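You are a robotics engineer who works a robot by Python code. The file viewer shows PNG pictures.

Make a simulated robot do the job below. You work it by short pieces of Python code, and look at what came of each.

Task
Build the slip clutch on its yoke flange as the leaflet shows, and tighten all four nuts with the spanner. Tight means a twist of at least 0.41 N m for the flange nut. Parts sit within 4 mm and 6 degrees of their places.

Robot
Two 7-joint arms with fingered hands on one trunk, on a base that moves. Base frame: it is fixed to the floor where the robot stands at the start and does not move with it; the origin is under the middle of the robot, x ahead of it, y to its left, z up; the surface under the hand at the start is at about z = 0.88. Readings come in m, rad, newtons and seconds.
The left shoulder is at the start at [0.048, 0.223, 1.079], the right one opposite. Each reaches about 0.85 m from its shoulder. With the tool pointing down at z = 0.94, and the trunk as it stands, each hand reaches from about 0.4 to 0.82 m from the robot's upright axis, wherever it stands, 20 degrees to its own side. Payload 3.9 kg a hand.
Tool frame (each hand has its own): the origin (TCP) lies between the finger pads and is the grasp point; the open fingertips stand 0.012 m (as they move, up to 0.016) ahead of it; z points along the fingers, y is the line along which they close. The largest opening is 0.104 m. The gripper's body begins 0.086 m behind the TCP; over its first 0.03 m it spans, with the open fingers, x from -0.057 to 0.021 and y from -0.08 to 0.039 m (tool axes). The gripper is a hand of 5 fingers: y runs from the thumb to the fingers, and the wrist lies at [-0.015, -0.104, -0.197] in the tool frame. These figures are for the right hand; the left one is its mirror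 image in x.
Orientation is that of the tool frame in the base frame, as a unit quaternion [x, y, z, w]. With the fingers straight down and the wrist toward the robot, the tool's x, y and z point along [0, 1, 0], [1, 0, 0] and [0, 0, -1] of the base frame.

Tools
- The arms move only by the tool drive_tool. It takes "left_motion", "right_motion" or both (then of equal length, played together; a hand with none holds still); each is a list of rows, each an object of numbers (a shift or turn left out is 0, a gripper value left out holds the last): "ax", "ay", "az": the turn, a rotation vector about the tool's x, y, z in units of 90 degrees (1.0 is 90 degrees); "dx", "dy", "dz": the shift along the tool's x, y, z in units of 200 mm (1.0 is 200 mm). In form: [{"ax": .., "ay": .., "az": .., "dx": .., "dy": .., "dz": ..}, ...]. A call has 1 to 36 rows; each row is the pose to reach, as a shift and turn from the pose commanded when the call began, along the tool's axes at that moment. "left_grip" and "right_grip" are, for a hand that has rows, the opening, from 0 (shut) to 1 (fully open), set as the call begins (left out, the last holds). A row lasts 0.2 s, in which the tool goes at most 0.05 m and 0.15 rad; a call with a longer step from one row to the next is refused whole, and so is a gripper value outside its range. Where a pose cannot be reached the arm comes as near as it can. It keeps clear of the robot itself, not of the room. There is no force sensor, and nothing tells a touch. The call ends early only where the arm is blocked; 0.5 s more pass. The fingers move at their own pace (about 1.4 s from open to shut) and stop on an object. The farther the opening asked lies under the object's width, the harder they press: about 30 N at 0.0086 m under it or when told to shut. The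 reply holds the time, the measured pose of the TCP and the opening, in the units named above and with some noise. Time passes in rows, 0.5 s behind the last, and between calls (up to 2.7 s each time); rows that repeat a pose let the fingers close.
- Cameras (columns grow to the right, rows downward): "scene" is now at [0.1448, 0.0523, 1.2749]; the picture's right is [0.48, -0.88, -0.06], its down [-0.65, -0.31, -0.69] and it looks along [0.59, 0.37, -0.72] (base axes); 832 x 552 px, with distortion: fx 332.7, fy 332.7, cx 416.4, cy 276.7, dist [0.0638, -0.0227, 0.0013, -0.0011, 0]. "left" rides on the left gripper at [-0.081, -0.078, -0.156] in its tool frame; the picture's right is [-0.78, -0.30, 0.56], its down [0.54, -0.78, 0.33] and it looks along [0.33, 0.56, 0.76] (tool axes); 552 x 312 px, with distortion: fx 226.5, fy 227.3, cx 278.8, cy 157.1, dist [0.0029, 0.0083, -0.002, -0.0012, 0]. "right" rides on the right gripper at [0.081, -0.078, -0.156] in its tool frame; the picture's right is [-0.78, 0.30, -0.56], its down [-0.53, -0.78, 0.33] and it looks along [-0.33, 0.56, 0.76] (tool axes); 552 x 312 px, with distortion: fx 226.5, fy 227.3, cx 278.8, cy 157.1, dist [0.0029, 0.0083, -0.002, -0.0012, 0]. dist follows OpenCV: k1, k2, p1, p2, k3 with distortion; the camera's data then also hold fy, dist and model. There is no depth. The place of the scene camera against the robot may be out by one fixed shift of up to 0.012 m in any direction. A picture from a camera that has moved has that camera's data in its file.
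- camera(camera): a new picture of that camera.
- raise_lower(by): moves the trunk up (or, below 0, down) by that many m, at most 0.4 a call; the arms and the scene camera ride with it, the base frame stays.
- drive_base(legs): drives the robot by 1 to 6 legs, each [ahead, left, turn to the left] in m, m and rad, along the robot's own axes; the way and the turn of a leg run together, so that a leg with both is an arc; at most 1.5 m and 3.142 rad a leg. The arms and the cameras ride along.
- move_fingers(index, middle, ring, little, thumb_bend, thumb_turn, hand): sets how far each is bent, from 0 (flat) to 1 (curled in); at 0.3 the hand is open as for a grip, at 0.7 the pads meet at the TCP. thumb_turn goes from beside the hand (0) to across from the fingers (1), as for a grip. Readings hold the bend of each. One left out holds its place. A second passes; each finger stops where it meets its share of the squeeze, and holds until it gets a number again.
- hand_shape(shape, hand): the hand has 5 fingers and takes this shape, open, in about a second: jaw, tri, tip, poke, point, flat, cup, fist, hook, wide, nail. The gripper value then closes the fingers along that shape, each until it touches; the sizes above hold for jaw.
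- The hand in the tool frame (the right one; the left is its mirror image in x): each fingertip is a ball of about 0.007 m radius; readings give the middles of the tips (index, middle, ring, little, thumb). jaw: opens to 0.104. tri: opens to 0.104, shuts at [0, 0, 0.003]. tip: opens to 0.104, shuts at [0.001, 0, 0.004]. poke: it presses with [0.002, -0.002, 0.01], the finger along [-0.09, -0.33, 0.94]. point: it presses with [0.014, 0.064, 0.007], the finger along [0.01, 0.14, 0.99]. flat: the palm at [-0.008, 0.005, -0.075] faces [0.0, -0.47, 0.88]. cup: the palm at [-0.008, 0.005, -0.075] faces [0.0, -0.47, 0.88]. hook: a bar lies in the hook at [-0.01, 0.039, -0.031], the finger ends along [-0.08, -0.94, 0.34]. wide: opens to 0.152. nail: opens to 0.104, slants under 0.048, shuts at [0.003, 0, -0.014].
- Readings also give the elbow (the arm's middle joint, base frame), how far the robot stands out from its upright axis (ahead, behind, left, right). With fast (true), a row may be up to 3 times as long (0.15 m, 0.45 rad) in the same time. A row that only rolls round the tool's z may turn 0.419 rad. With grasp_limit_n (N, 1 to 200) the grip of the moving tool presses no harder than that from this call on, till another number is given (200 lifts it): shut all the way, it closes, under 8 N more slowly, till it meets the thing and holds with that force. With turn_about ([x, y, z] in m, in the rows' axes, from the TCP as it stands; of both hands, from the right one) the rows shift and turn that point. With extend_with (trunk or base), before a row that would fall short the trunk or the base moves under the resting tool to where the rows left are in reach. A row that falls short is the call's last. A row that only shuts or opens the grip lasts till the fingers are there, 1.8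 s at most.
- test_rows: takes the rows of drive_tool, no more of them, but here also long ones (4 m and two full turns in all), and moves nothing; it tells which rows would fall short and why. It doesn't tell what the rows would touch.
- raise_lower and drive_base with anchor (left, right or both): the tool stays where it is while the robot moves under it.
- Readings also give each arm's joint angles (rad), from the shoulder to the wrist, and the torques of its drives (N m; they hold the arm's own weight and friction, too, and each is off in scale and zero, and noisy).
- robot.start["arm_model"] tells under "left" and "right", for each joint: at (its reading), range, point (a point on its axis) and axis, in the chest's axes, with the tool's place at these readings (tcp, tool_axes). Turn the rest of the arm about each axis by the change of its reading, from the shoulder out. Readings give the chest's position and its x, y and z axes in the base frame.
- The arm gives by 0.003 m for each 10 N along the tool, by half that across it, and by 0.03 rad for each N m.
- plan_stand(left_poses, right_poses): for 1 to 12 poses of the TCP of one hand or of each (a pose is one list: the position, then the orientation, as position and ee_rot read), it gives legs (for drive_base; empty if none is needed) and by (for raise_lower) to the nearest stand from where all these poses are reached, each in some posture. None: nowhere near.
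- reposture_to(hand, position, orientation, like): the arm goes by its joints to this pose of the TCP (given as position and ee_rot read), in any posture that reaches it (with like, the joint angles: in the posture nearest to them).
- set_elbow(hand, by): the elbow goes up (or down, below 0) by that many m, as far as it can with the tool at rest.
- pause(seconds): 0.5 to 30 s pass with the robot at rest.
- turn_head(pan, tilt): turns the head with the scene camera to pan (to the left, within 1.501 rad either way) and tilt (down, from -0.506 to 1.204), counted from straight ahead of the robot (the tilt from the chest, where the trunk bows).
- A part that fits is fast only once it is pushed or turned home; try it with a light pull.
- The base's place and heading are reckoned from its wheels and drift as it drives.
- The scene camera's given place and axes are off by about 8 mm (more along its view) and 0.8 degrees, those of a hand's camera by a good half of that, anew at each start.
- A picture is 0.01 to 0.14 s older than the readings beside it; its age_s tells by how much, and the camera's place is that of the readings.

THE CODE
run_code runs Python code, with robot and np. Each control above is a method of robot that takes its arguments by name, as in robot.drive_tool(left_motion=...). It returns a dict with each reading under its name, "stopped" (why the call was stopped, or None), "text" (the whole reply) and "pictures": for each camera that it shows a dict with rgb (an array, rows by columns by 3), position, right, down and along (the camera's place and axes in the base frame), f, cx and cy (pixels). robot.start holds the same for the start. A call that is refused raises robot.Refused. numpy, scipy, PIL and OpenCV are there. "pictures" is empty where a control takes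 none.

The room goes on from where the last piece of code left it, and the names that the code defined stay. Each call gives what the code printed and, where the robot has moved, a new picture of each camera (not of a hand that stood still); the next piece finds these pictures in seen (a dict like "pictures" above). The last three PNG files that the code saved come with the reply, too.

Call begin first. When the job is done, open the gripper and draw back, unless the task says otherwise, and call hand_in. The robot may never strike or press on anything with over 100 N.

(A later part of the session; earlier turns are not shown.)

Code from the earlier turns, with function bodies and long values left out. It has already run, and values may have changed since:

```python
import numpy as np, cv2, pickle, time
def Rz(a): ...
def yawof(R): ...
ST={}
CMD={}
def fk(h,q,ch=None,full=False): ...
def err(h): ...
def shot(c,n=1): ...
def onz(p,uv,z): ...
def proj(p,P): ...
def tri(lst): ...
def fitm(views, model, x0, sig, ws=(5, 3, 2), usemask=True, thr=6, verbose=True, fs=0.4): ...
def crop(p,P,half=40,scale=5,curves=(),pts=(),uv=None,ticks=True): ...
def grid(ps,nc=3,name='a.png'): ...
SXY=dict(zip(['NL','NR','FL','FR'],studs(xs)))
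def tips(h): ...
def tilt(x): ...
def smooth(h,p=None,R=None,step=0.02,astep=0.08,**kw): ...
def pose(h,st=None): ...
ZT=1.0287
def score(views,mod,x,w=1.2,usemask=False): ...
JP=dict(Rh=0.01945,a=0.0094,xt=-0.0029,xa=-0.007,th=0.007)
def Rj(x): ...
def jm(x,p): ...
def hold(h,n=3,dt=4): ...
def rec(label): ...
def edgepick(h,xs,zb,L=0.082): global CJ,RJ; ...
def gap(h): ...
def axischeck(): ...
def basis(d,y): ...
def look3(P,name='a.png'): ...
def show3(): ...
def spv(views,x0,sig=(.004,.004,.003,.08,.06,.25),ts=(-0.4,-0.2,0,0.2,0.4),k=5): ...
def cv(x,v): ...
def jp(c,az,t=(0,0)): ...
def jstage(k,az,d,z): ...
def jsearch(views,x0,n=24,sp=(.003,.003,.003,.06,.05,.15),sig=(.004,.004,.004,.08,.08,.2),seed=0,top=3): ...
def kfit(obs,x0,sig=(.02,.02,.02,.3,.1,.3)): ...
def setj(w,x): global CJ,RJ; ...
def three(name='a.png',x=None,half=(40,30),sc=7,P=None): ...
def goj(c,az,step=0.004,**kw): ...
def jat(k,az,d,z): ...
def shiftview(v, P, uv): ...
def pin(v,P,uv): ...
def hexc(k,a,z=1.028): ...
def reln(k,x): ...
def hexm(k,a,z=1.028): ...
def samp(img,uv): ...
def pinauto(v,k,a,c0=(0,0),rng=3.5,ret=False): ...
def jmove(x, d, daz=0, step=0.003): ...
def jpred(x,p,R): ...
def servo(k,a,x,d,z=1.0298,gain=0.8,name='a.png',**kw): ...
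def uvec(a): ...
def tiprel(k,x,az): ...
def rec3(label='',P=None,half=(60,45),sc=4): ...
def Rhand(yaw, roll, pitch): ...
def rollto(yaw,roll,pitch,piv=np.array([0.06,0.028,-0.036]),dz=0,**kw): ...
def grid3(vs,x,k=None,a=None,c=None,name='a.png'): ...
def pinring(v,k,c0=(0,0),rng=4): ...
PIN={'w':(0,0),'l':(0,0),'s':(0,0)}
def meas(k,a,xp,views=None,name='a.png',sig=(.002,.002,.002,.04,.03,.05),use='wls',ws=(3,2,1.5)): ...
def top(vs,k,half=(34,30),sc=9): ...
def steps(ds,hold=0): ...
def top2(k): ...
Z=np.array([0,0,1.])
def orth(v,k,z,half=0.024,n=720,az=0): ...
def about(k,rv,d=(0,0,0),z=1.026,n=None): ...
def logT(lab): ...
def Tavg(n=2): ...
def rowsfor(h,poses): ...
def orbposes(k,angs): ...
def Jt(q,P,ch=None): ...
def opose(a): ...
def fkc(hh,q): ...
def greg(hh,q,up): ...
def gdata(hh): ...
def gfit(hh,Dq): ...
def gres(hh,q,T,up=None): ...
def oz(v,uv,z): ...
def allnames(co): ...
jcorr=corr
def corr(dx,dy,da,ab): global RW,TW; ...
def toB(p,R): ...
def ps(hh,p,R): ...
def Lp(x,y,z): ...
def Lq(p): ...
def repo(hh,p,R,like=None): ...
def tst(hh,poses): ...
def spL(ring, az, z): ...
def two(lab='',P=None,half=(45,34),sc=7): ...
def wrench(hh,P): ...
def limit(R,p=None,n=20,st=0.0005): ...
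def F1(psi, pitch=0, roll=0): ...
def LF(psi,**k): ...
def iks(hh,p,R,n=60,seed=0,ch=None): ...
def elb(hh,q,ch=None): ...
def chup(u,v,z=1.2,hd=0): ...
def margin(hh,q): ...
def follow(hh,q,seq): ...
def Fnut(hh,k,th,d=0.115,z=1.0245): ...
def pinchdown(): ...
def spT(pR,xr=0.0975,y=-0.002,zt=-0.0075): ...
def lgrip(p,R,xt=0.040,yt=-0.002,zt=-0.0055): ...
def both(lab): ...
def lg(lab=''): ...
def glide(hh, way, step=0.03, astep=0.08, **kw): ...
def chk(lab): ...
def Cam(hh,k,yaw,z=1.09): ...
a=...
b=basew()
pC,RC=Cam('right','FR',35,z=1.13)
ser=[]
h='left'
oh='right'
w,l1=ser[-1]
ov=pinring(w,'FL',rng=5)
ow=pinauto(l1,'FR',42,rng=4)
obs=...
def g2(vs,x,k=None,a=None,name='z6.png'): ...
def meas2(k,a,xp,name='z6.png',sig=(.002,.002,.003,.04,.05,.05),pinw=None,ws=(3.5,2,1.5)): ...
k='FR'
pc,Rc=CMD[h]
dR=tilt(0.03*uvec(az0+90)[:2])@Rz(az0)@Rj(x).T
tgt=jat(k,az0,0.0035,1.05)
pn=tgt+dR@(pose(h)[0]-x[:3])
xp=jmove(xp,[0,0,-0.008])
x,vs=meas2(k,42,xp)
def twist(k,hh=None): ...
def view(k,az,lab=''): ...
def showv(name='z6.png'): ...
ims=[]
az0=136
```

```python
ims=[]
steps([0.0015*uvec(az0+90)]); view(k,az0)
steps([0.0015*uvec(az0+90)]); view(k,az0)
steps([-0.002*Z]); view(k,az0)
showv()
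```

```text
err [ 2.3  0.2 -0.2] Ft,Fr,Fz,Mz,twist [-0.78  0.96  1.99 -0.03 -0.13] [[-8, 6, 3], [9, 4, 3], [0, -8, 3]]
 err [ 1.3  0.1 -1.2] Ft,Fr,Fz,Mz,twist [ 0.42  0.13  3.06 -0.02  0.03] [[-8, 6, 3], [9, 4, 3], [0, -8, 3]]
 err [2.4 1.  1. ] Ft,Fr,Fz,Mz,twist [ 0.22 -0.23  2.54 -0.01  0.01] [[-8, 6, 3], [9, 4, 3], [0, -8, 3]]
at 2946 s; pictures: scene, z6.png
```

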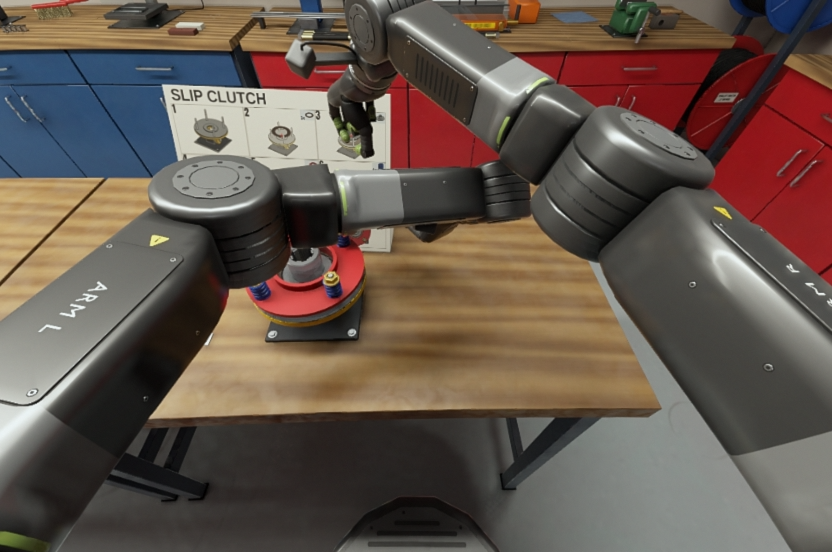

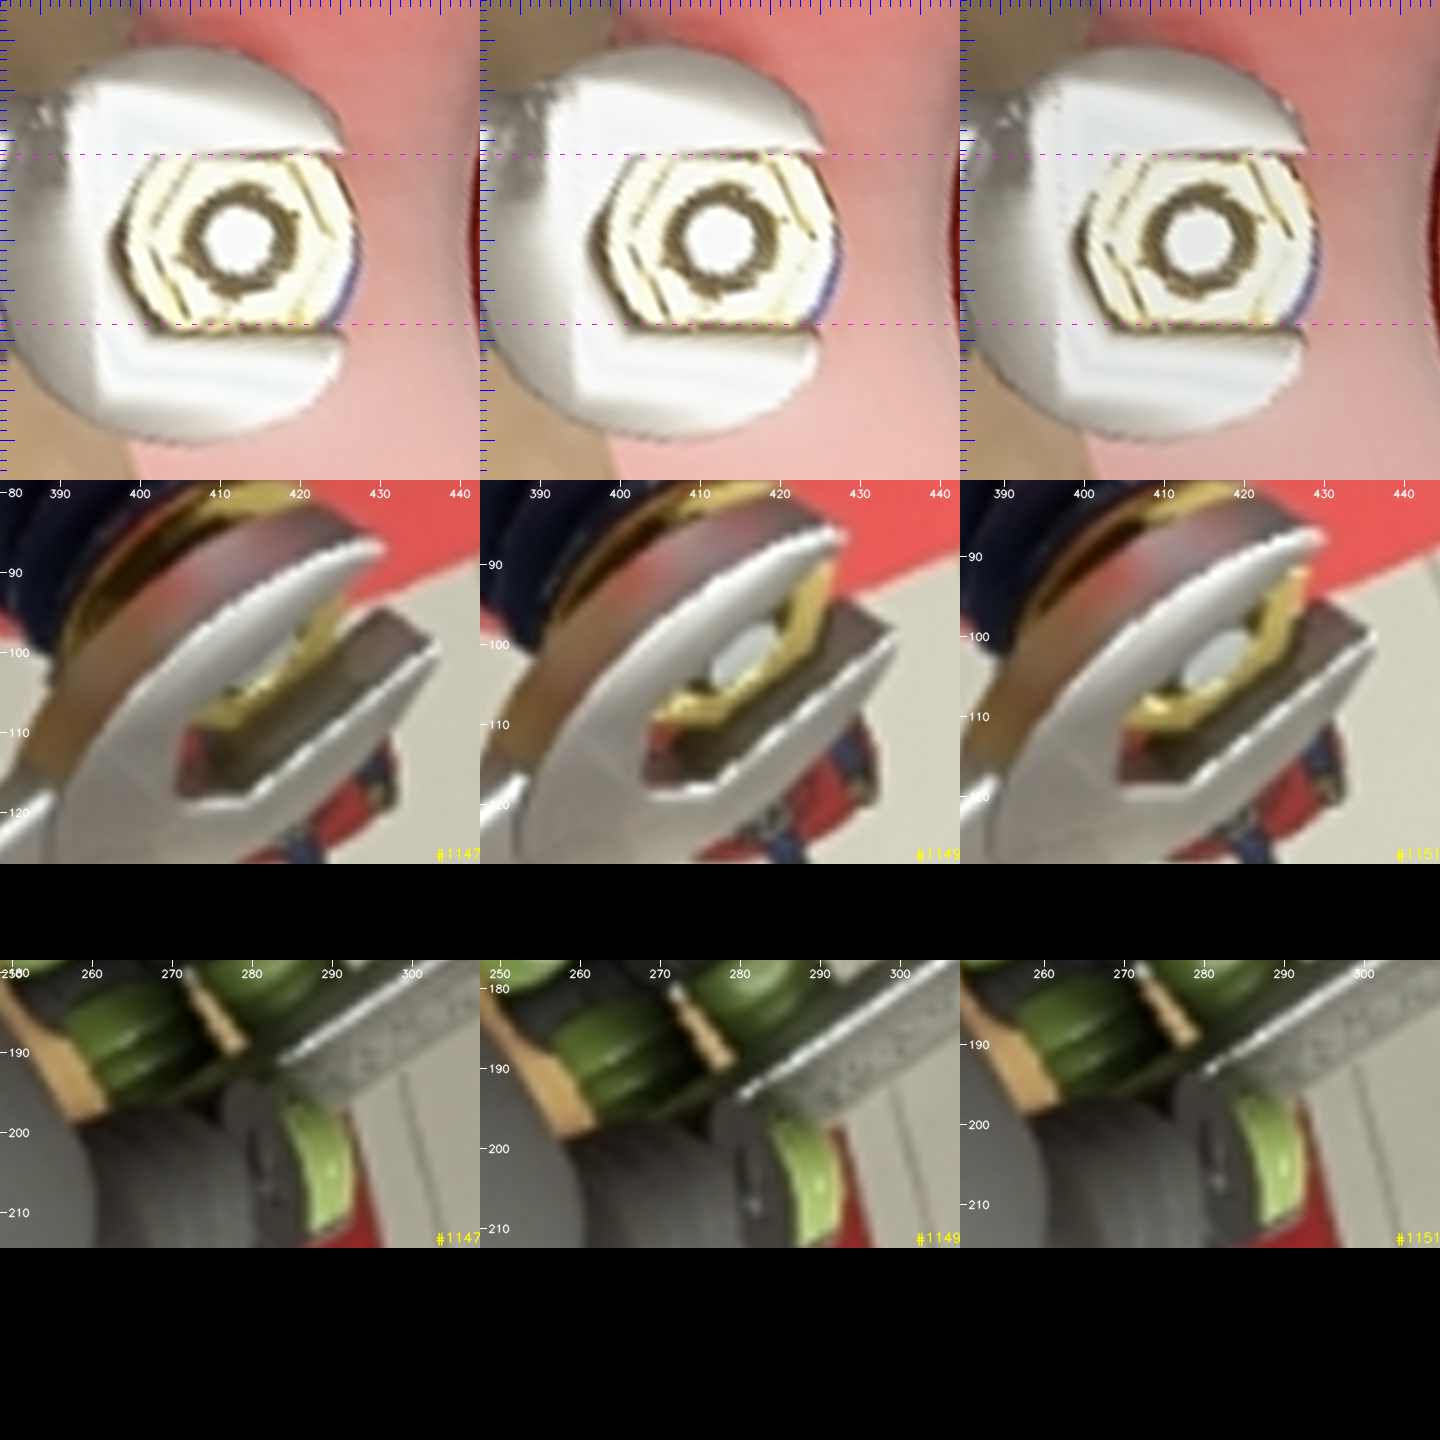

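```python
import inspect
ims=[]
w,ov=view(k,az0,'now'); showv('z1.png')
print(pose(h)[0], CMD[h][0], yawof(pose(h)[1]) )
sc=shot('scene',1)
from PIL import Image
Image.fromarray(sc['rgb']).save('z2.png')
Image.fromarray(np.concatenate([w['rgb'],ov['rgb']],0)).resize((1104,1248)).save('z3.png')
```

```text
now err [2.4 1.  1. ] Ft,Fr,Fz,Mz,twist [ 0.22 -0.23  2.54 -0.01  0.01] [[-8, 6, 3], [9, 4, 3], [0, -8, 3]]
[ 0.7095 -0.0804  1.0345] [ 0.707  -0.0814  1.0335] 178.8842125708338
at 2946 s; pictures: z1.png, z2.png, z3.png
```

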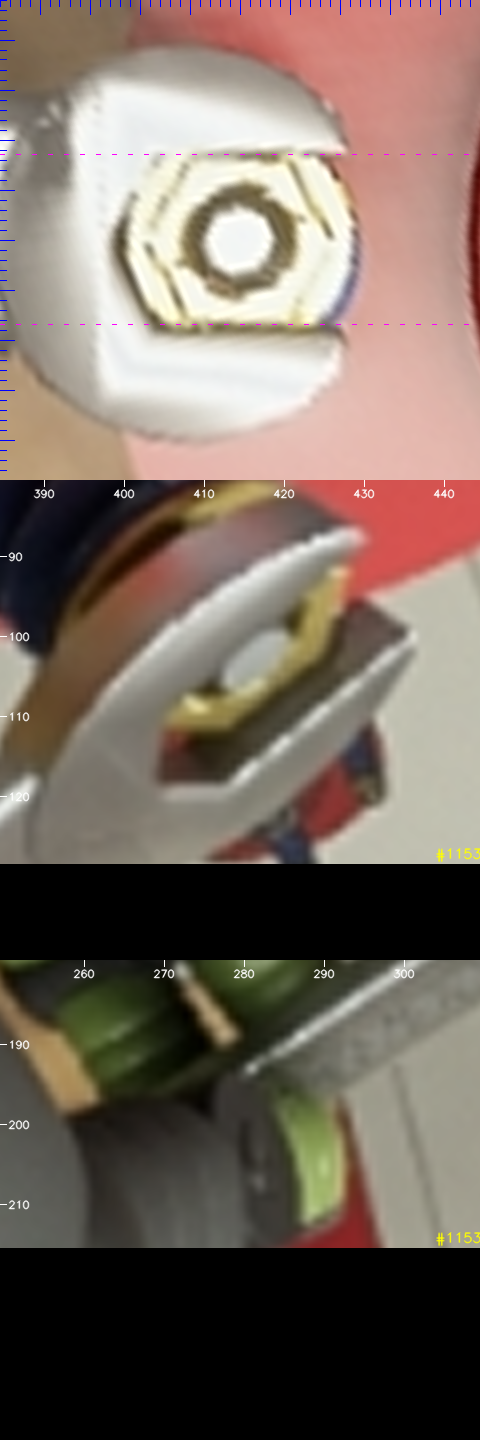

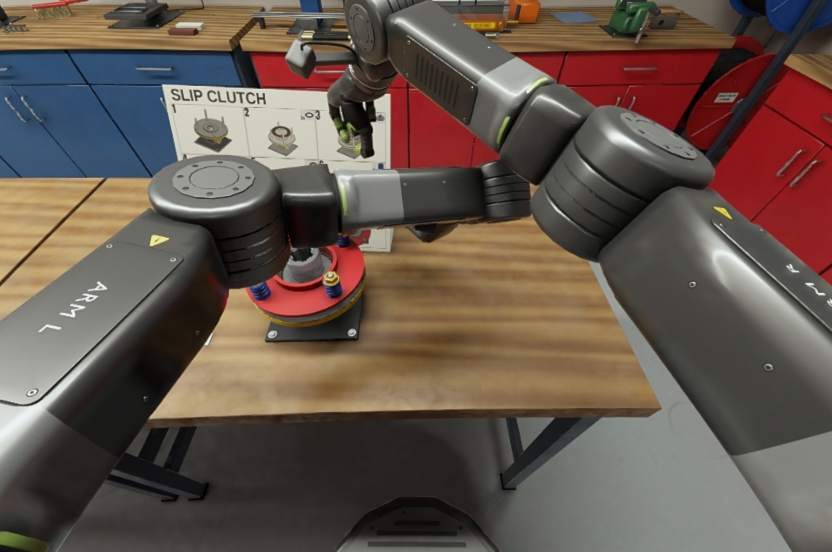

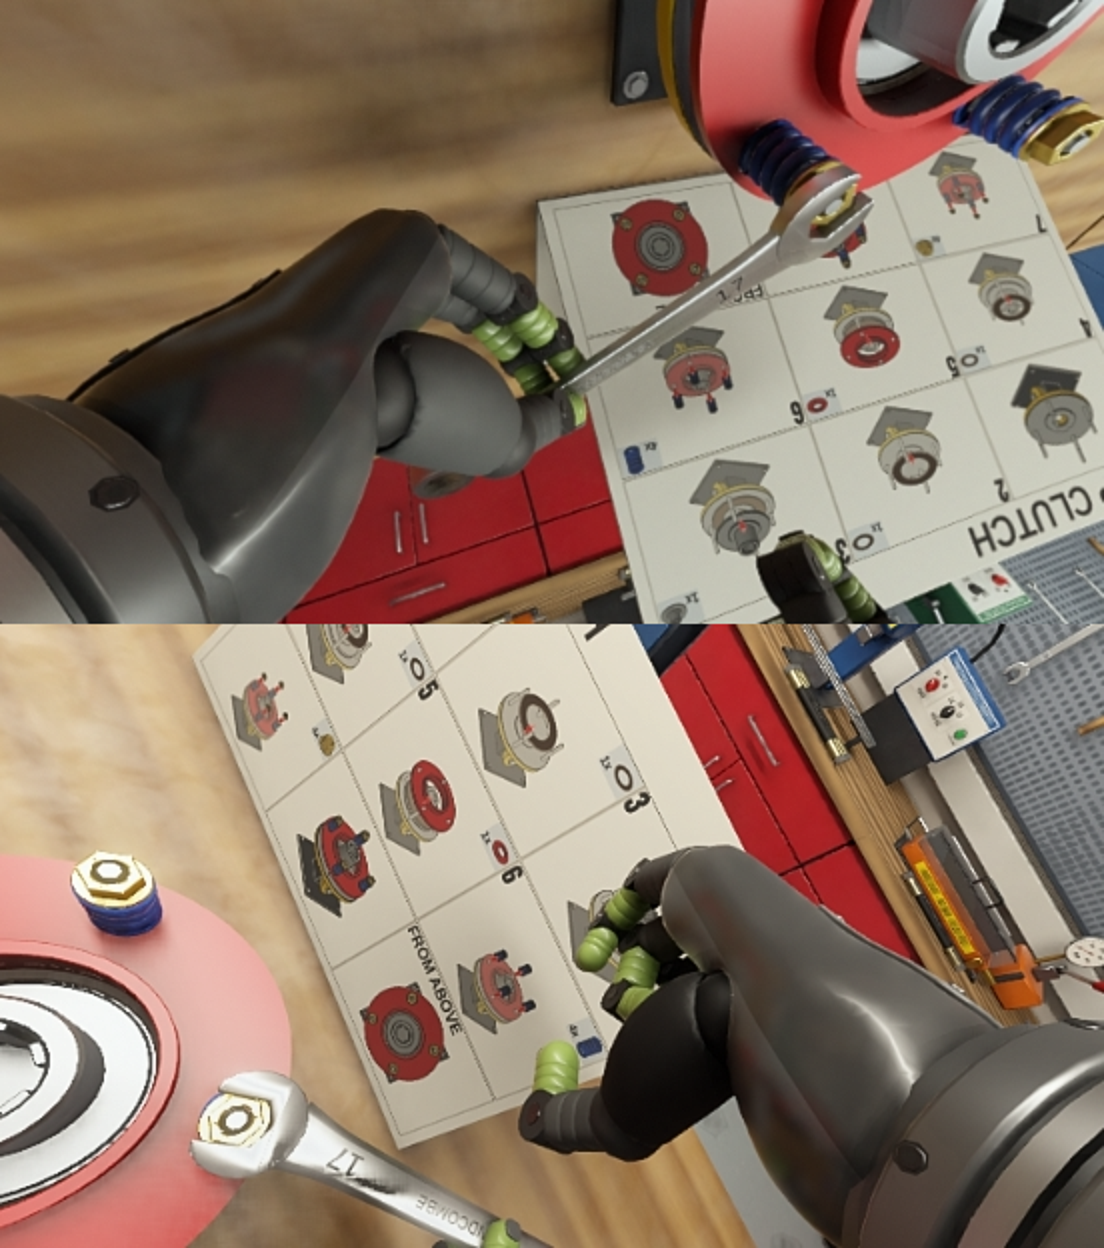

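```python
ims=[]
steps([[0,0,-0.002]]); view(k,az0,'-2')
steps([[0,0,-0.002]]); view(k,az0,'-4')
showv('z1.png'); print(pose(h)[0])
```

```text
-2 err [ 1.1 -0.4 -0.2] Ft,Fr,Fz,Mz,twist [ 0.59 -0.46  2.37 -0.01  0.06] [[-8, 6, 3], [9, 4, 3], [0, -8, 3]]
-4 err [ 1.3  0.6 -0.5] Ft,Fr,Fz,Mz,twist [-1.09  0.78  1.36 -0.05 -0.18] [[-8, 6, 3], [9, 4, 3], [0, -8, 3]]
[ 0.7083 -0.0808  1.029 ]
at 2948 s; pictures: scene, left, z1.png
```

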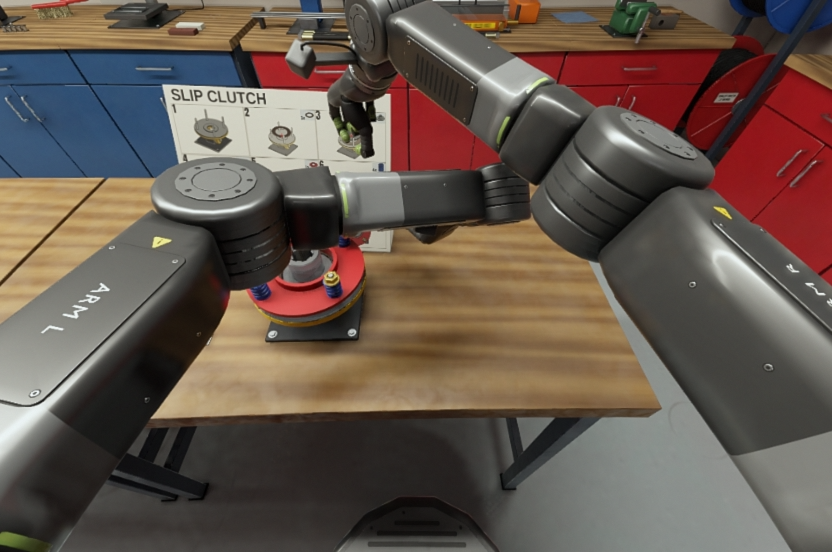

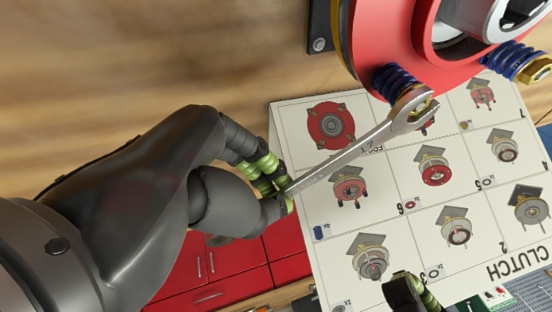

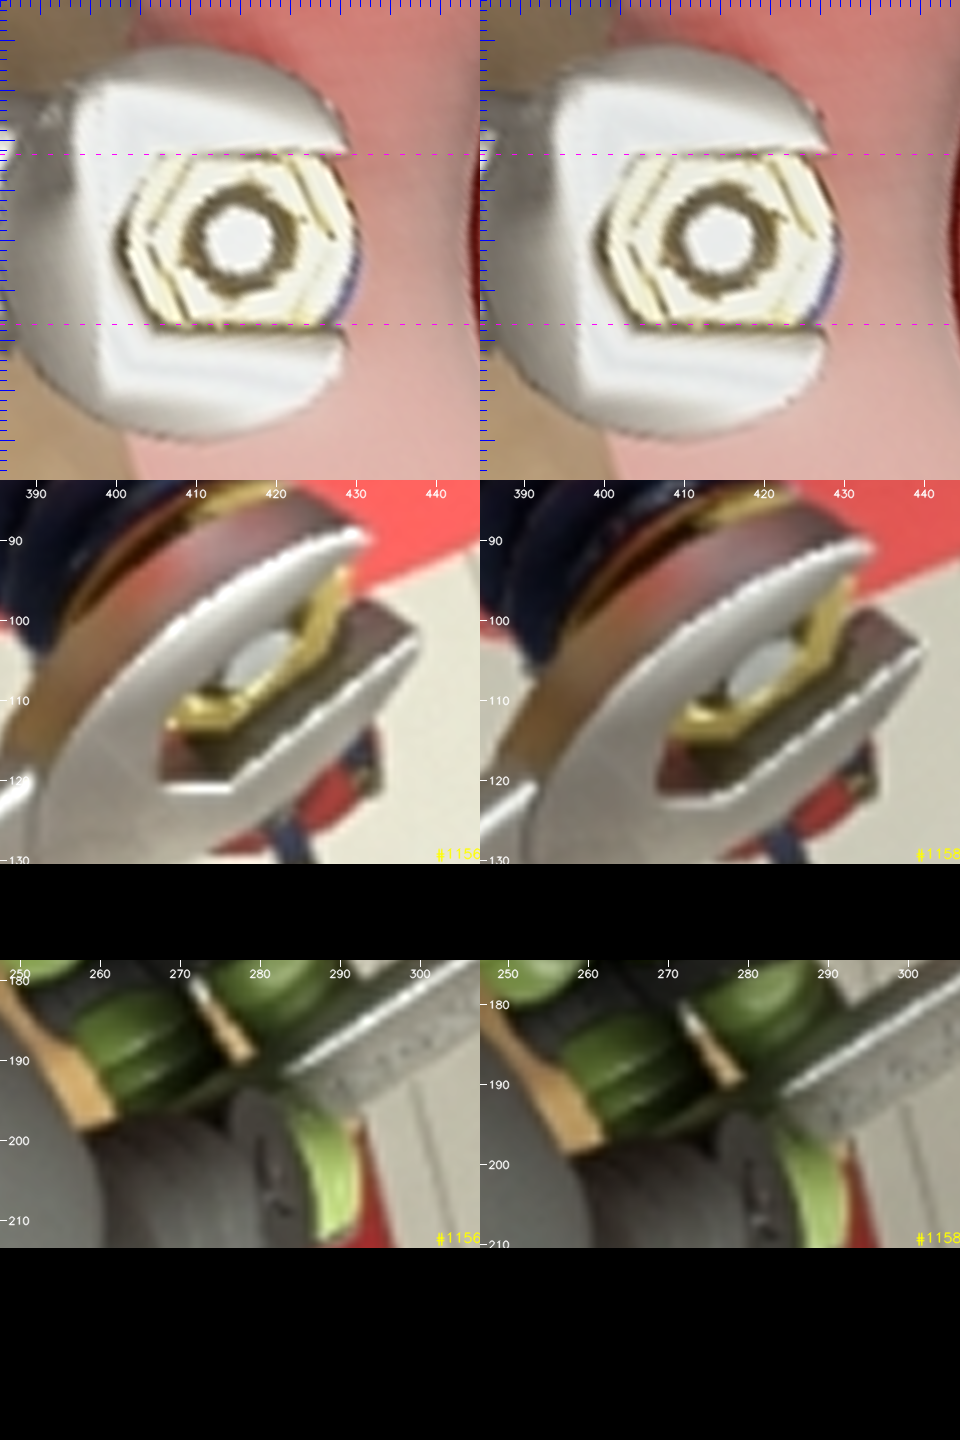

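```python
ims=[]
yj=uvec(az0+90); xj=uvec(az0)
steps([-0.0015*yj]); view(k,az0,'-y1.5')
steps([0.0015*yj]); view(k,az0,'0')
steps([0.0015*yj]); view(k,az0,'+y1.5')
showv('z1.png'); print(pose(h)[0])
```

```text
-y1.5 err [ 0.1 -0.9 -0.9] Ft,Fr,Fz,Mz,twist [-0.23  0.44  1.9   0.01 -0.01] [[-8, 6, 3], [11, 4, 3], [1, -8, 3]]
0 err [2.6 0.5 1. ] Ft,Fr,Fz,Mz,twist [ 0.85 -0.05  2.85  0.    0.11] [[-8, 7, 3], [9, 5, 2], [0, -8, 3]]
+y1.5 err [0.7 0.7 0.3] Ft,Fr,Fz,Mz,twist [ 0.93 -0.48  2.56  0.02  0.13] [[-8, 7, 3], [9, 5, 2], [0, -8, 3]]
[ 0.7067 -0.0818  1.0298]
at 2949 s; pictures: scene, z1.png
```

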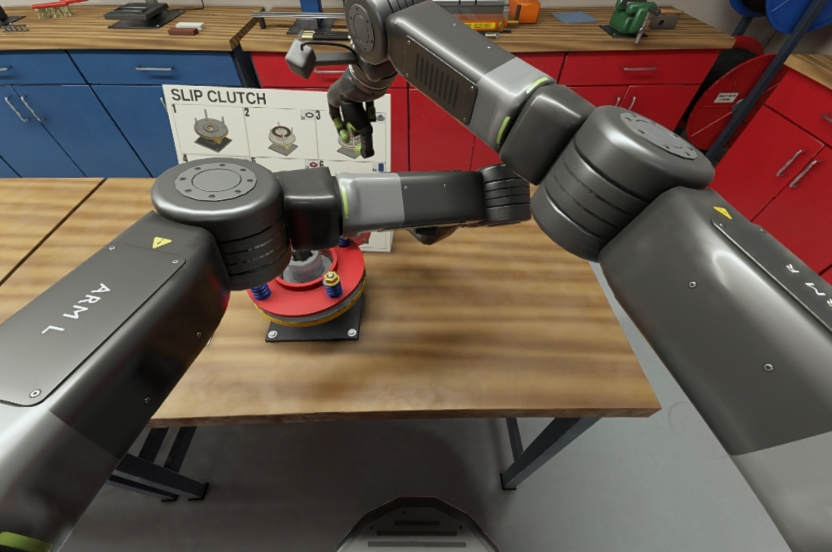

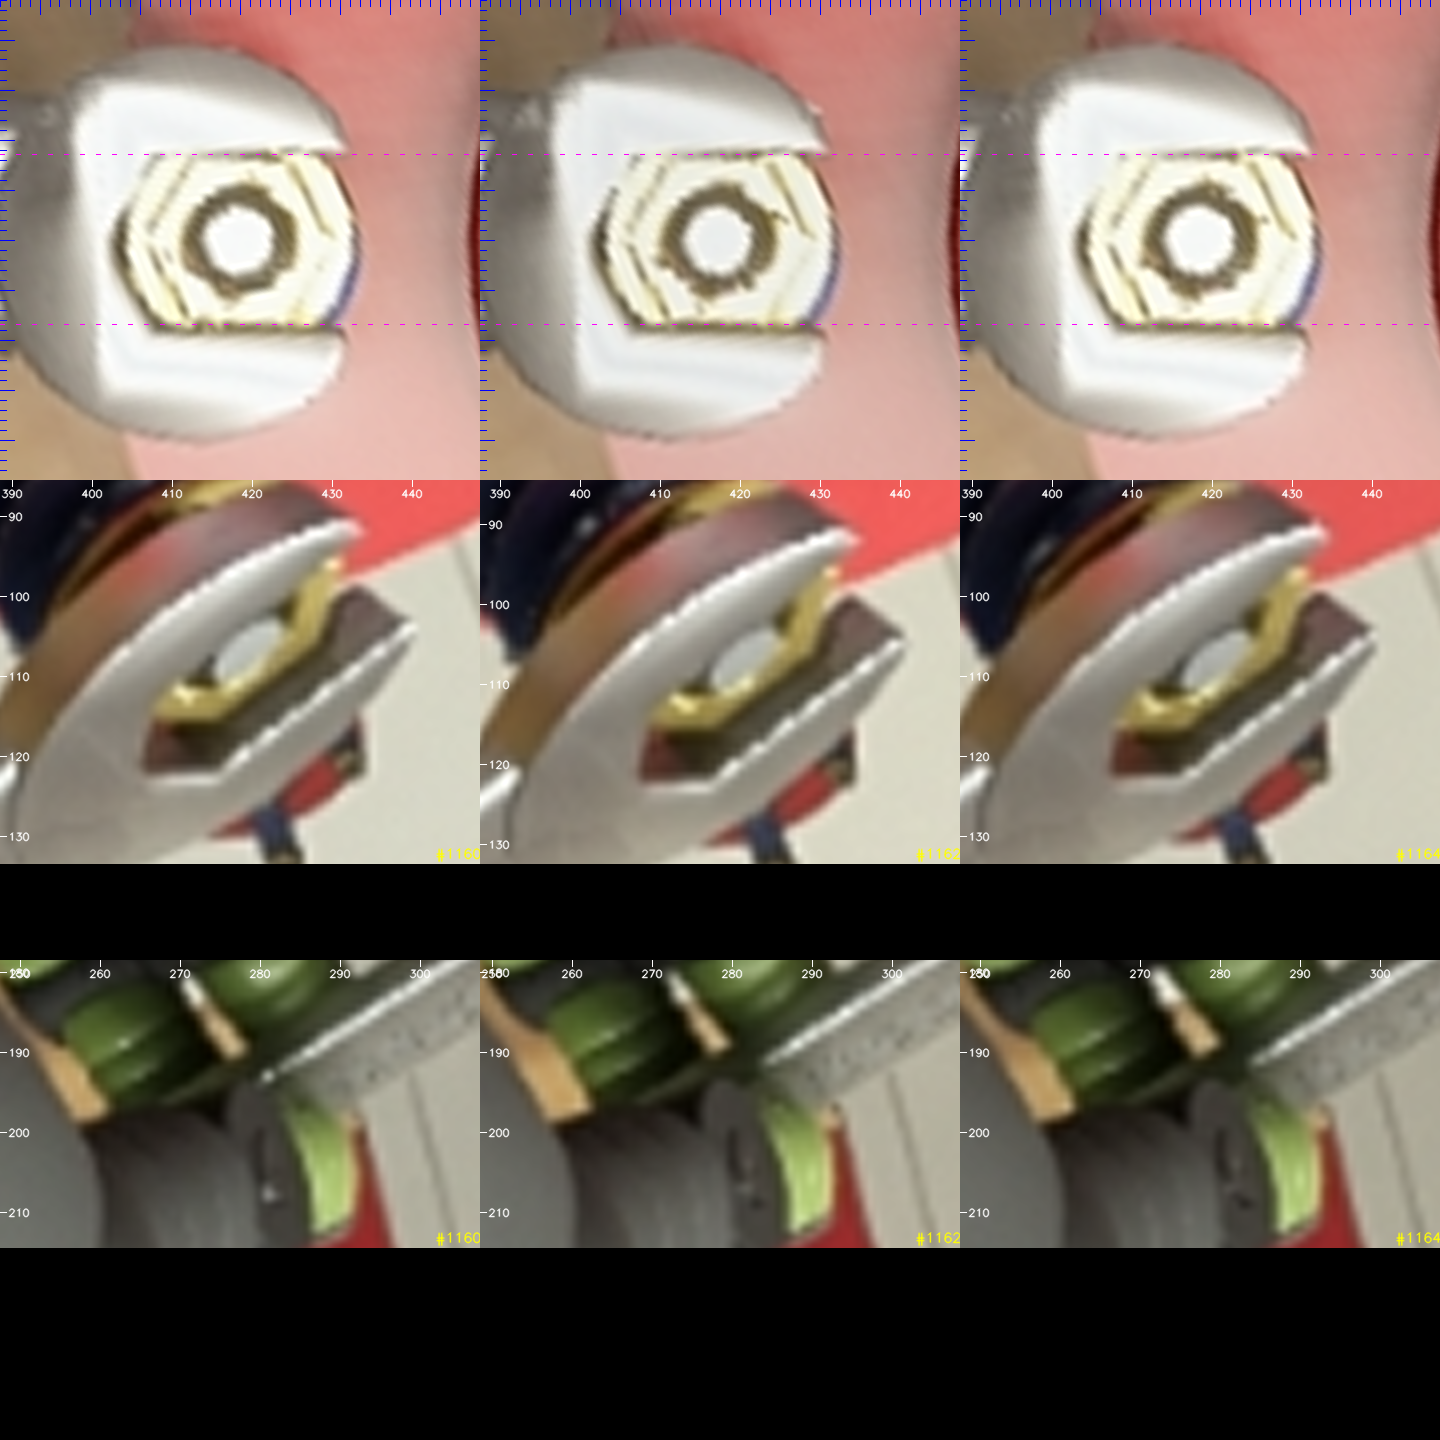

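```python
w=shot(h,3); ov=pinring(shot(oh,3),k,PIN['l'])
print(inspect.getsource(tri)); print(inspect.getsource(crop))
a=crop(w,np.r_[SXY[k],1.028],(26,22),18); b=orth(ov,k,1.028,n=792,az=az0)
grid([a,b],2,'z1.png'); print(proj(w,np.array([np.r_[SXY[k],ZT]])))
```

```text
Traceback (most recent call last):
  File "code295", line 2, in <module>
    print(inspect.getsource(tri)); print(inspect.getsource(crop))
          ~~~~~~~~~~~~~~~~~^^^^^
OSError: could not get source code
at 2949 s; pictures: none, as the robot has not moved
```

```python
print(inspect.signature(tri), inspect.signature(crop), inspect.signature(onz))
a=crop(w,np.r_[SXY[k],1.028],(26,22),18); b=orth(ov,k,1.028,n=792,az=az0)
grid([a,b],2,'z1.png'); print(proj(w,np.array([np.r_[SXY[k],ZT]])), w['position'], ov['position'])
```

```text
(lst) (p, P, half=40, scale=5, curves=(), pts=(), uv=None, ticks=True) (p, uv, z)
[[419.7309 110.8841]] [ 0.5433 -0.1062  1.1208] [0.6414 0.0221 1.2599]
at 2949 s; pictures: z1.png
```

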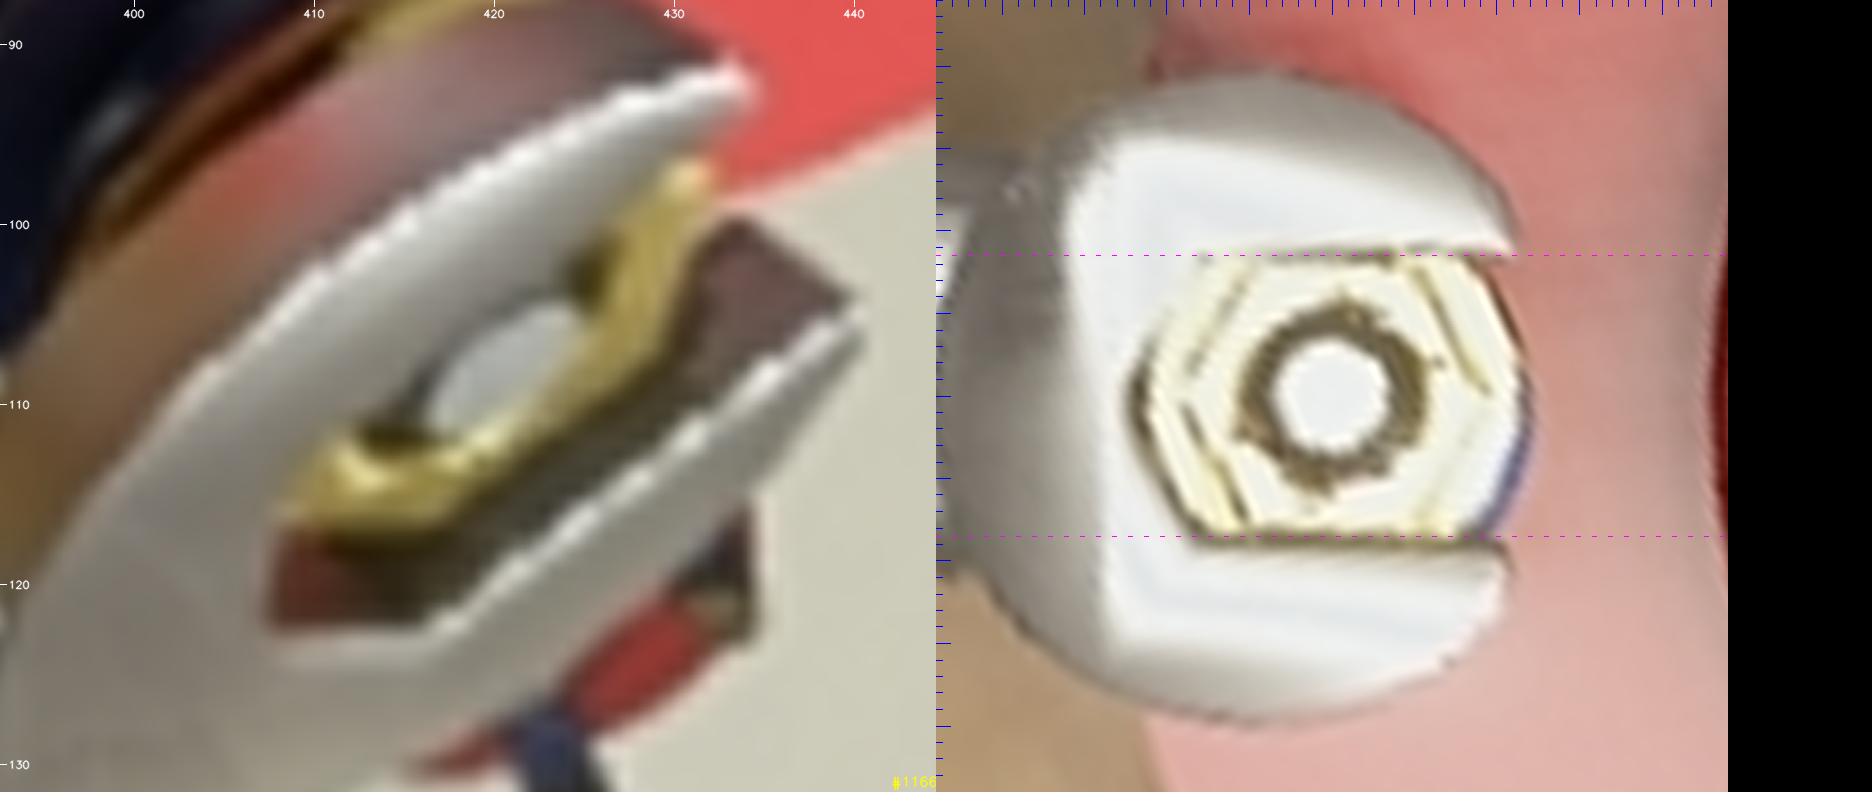

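```python
def view2(k,az,lab=''):
    w=shot(h,1); ov=pinring(shot(oh,2),k,PIN['l']); print(lab,'p',(pose(h)[0]*1e3).round(1),'Ft,Fr,Fz,Mz,twist',twist(k).round(2),(tips(h)[[0,1,4]]*1e3).round(0).astype(int).tolist())
    ims.append([orth(ov,k,1.028,n=400,az=az),crop(w,np.r_[SXY[k],1.028],(25,22),8),crop(w,pose(h)[0],(25,16),8)]); return w,ov
def showv(name='z1.png'):
    cols=[]
    for im in ims:
        W_=max(a.shape[1] for a in im); cols.append(np.concatenate([np.pad(np.array(a),((0,2),(0,W_-np.array(a).shape[1]+2),(0,0))) for a in map(np.array,im)],0))
    H_=max(c.shape[0] for c in cols); Image.fromarray(np.concatenate([np.pad(c,((0,H_-c.shape[0]),(0,0),(0,0))) for c in cols],1)).save(name)
ims=[]
steps([-0.0015*yj+[0,0,-0.0015],-0.0015*yj+[0,0,-0.0015]]); view2(k,az0,'a')
steps([0.0015*yj,0.0015*yj]); view2(k,az0,'b')
steps([-0.0015*yj]); view2(k,az0,'c')
showv('z1.png')
```

```text
a p [ 709.7  -79.  1026. ] Ft,Fr,Fz,Mz,twist [ 0.07 -0.08  2.72  0.    0.01] [[-8, 7, 3], [9, 5, 2], [0, -8, 3]]
b p [ 707.6  -82.2 1026.7] Ft,Fr,Fz,Mz,twist [-0.17 -0.56  2.28  0.03  0.  ] [[-8, 7, 3], [9, 5, 2], [0, -8, 3]]
c p [ 708.   -81.3 1025.3] Ft,Fr,Fz,Mz,twist [ 0.   -0.2   2.37  0.02  0.02] [[-8, 7, 3], [9, 5, 2], [0, -8, 3]]
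at 2952 s; pictures: scene, left, z1.png
```

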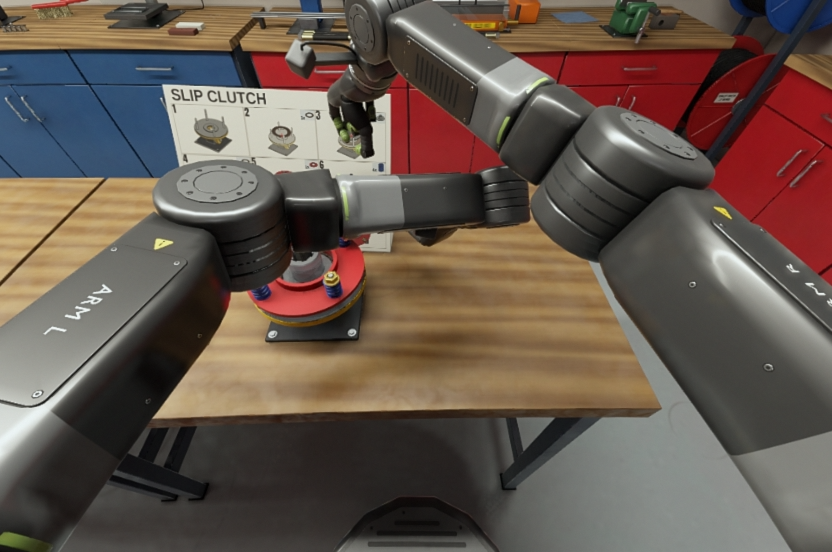

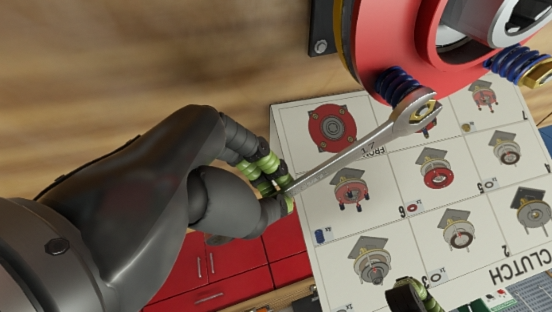

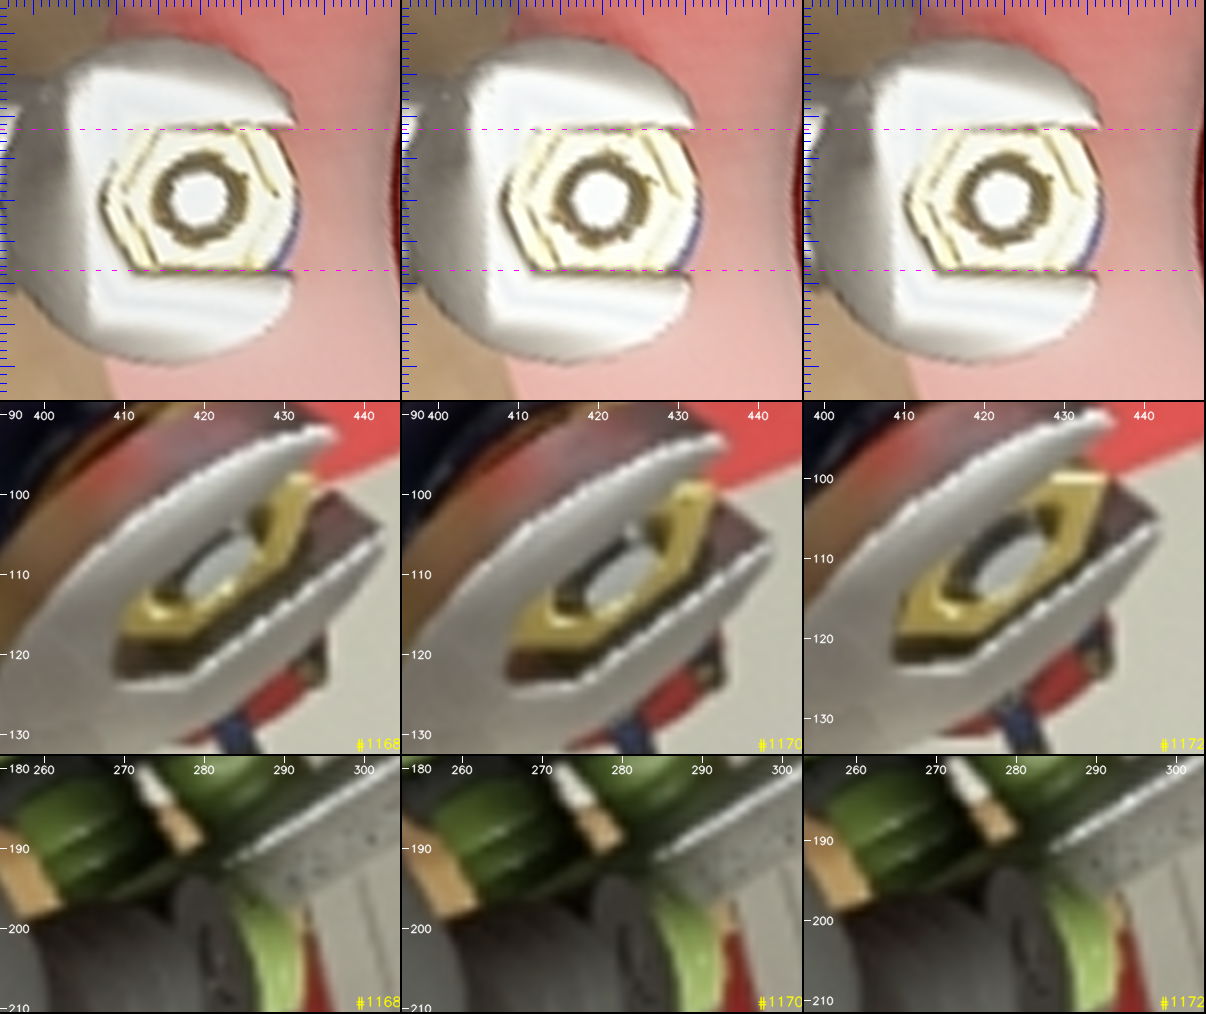

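```python
def orb(k,deg,base=None):
    pc,Rc=base or CMD[h]; c=np.r_[SXY[k],1.026]; dR=Rz(deg); return (c+dR@(pc-c),dR@Rc)
def theta(k): 
    p=pose(h)[0]; return np.degrees(np.arctan2(p[1]-SXY[k][1],p[0]-SXY[k][0]))
print(Rz(90).round(2))
print(tst(h,[orb(k,-a) for a in range(5,75,5)]))
ims=[]; LOG={'FR':[]}
tot=0
for i in range(3):
    about(k,[0,0,-5]); tot+=5; view2(k,az0-tot,'%d th %.1f'%(tot,theta(k))); LOG['FR'].append((tot,twist(k)))
showv('z1.png')
```

```text
[[ 0. -1.  0.]
 [ 1.  0.  0.]
 [ 0.  0.  1.]]
every row is in reach
left fingertips at the last pose, as now bent (base frame): [[0.576, 0.096, 1.02], [0.571, 0.079, 1.021], [0.501, 0.084, 1.034], [0.493, 0.075, 1.035], [0.574, 0.087, 1.034]]
Traceback (most recent call last):
  File "code298", line 10, in <module>
    about(k,[0,0,-5]); tot+=5; view2(k,az0-tot,'%d th %.1f'%(tot,theta(k))); LOG['FR'].append((tot,twist(k)))
                               ~~~~~^^^^^^^^^^^^^^^^^^^^^^^^^^^^^^^^^^^^^^^
  File "code297", line 2, in view2
    w=shot(h,1); ov=pinring(shot(oh,2),k,PIN['l']); print(lab,'p',(pose(h)[0]*1e3).round(1),'Ft,Fr,Fz,Mz,twist',twist(k).round(2),(tips(h)[[0,1,4]]*1e3).round(0).astype(int).tolist())
AttributeError: 'dict' object has no attribute 'append'
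at 2954 s; pictures: scene, left
```

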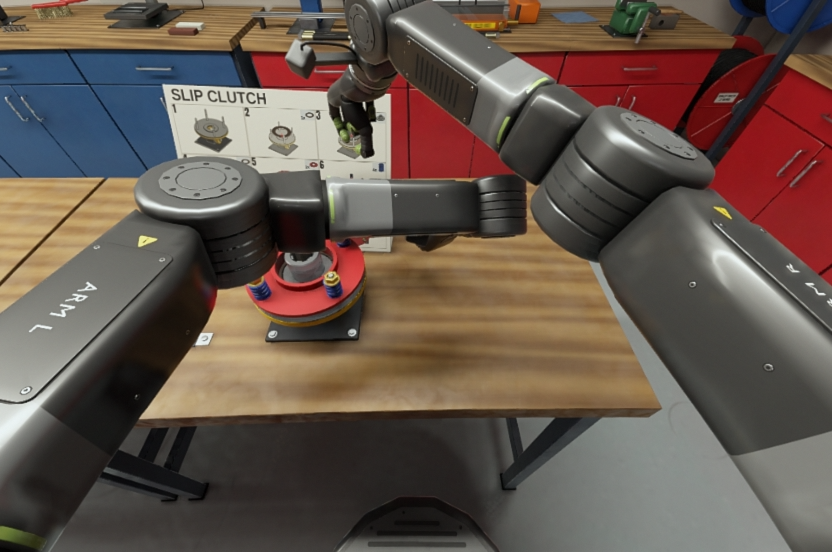

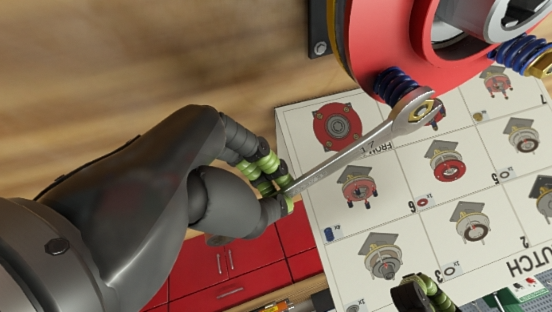

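```python
LOG=[]; TL={'FR':[]}
ims=[]
view2(k,az0-tot,'%d th %.1f'%(tot,theta(k))); TL['FR'].append((tot,twist(k)))
for i in range(2):
    about(k,[0,0,-5]); tot+=5; view2(k,az0-tot,'%d th %.1f'%(tot,theta(k))); TL['FR'].append((tot,twist(k)))
showv('z1.png')
```

```text
5 th -64.9 p [ 698.1  -85.1 1024.9] Ft,Fr,Fz,Mz,twist [1.3  1.18 3.21 0.03 0.19] [[-8, 7, 3], [9, 5, 2], [0, -8, 3]]
10 th -69.9 p [ 688.3  -88.5 1026.7] Ft,Fr,Fz,Mz,twist [0.41 2.8  2.19 0.02 0.06] [[-7, 5, 3], [10, 4, 3], [0, -8, 3]]
15 th -74.8 p [ 678.6  -92.7 1027.2] Ft,Fr,Fz,Mz,twist [ 0.35  3.82  1.35 -0.04  0.  ] [[-7, 5, 3], [10, 4, 3], [0, -8, 3]]
at 2956 s; pictures: scene, left, z1.png
```

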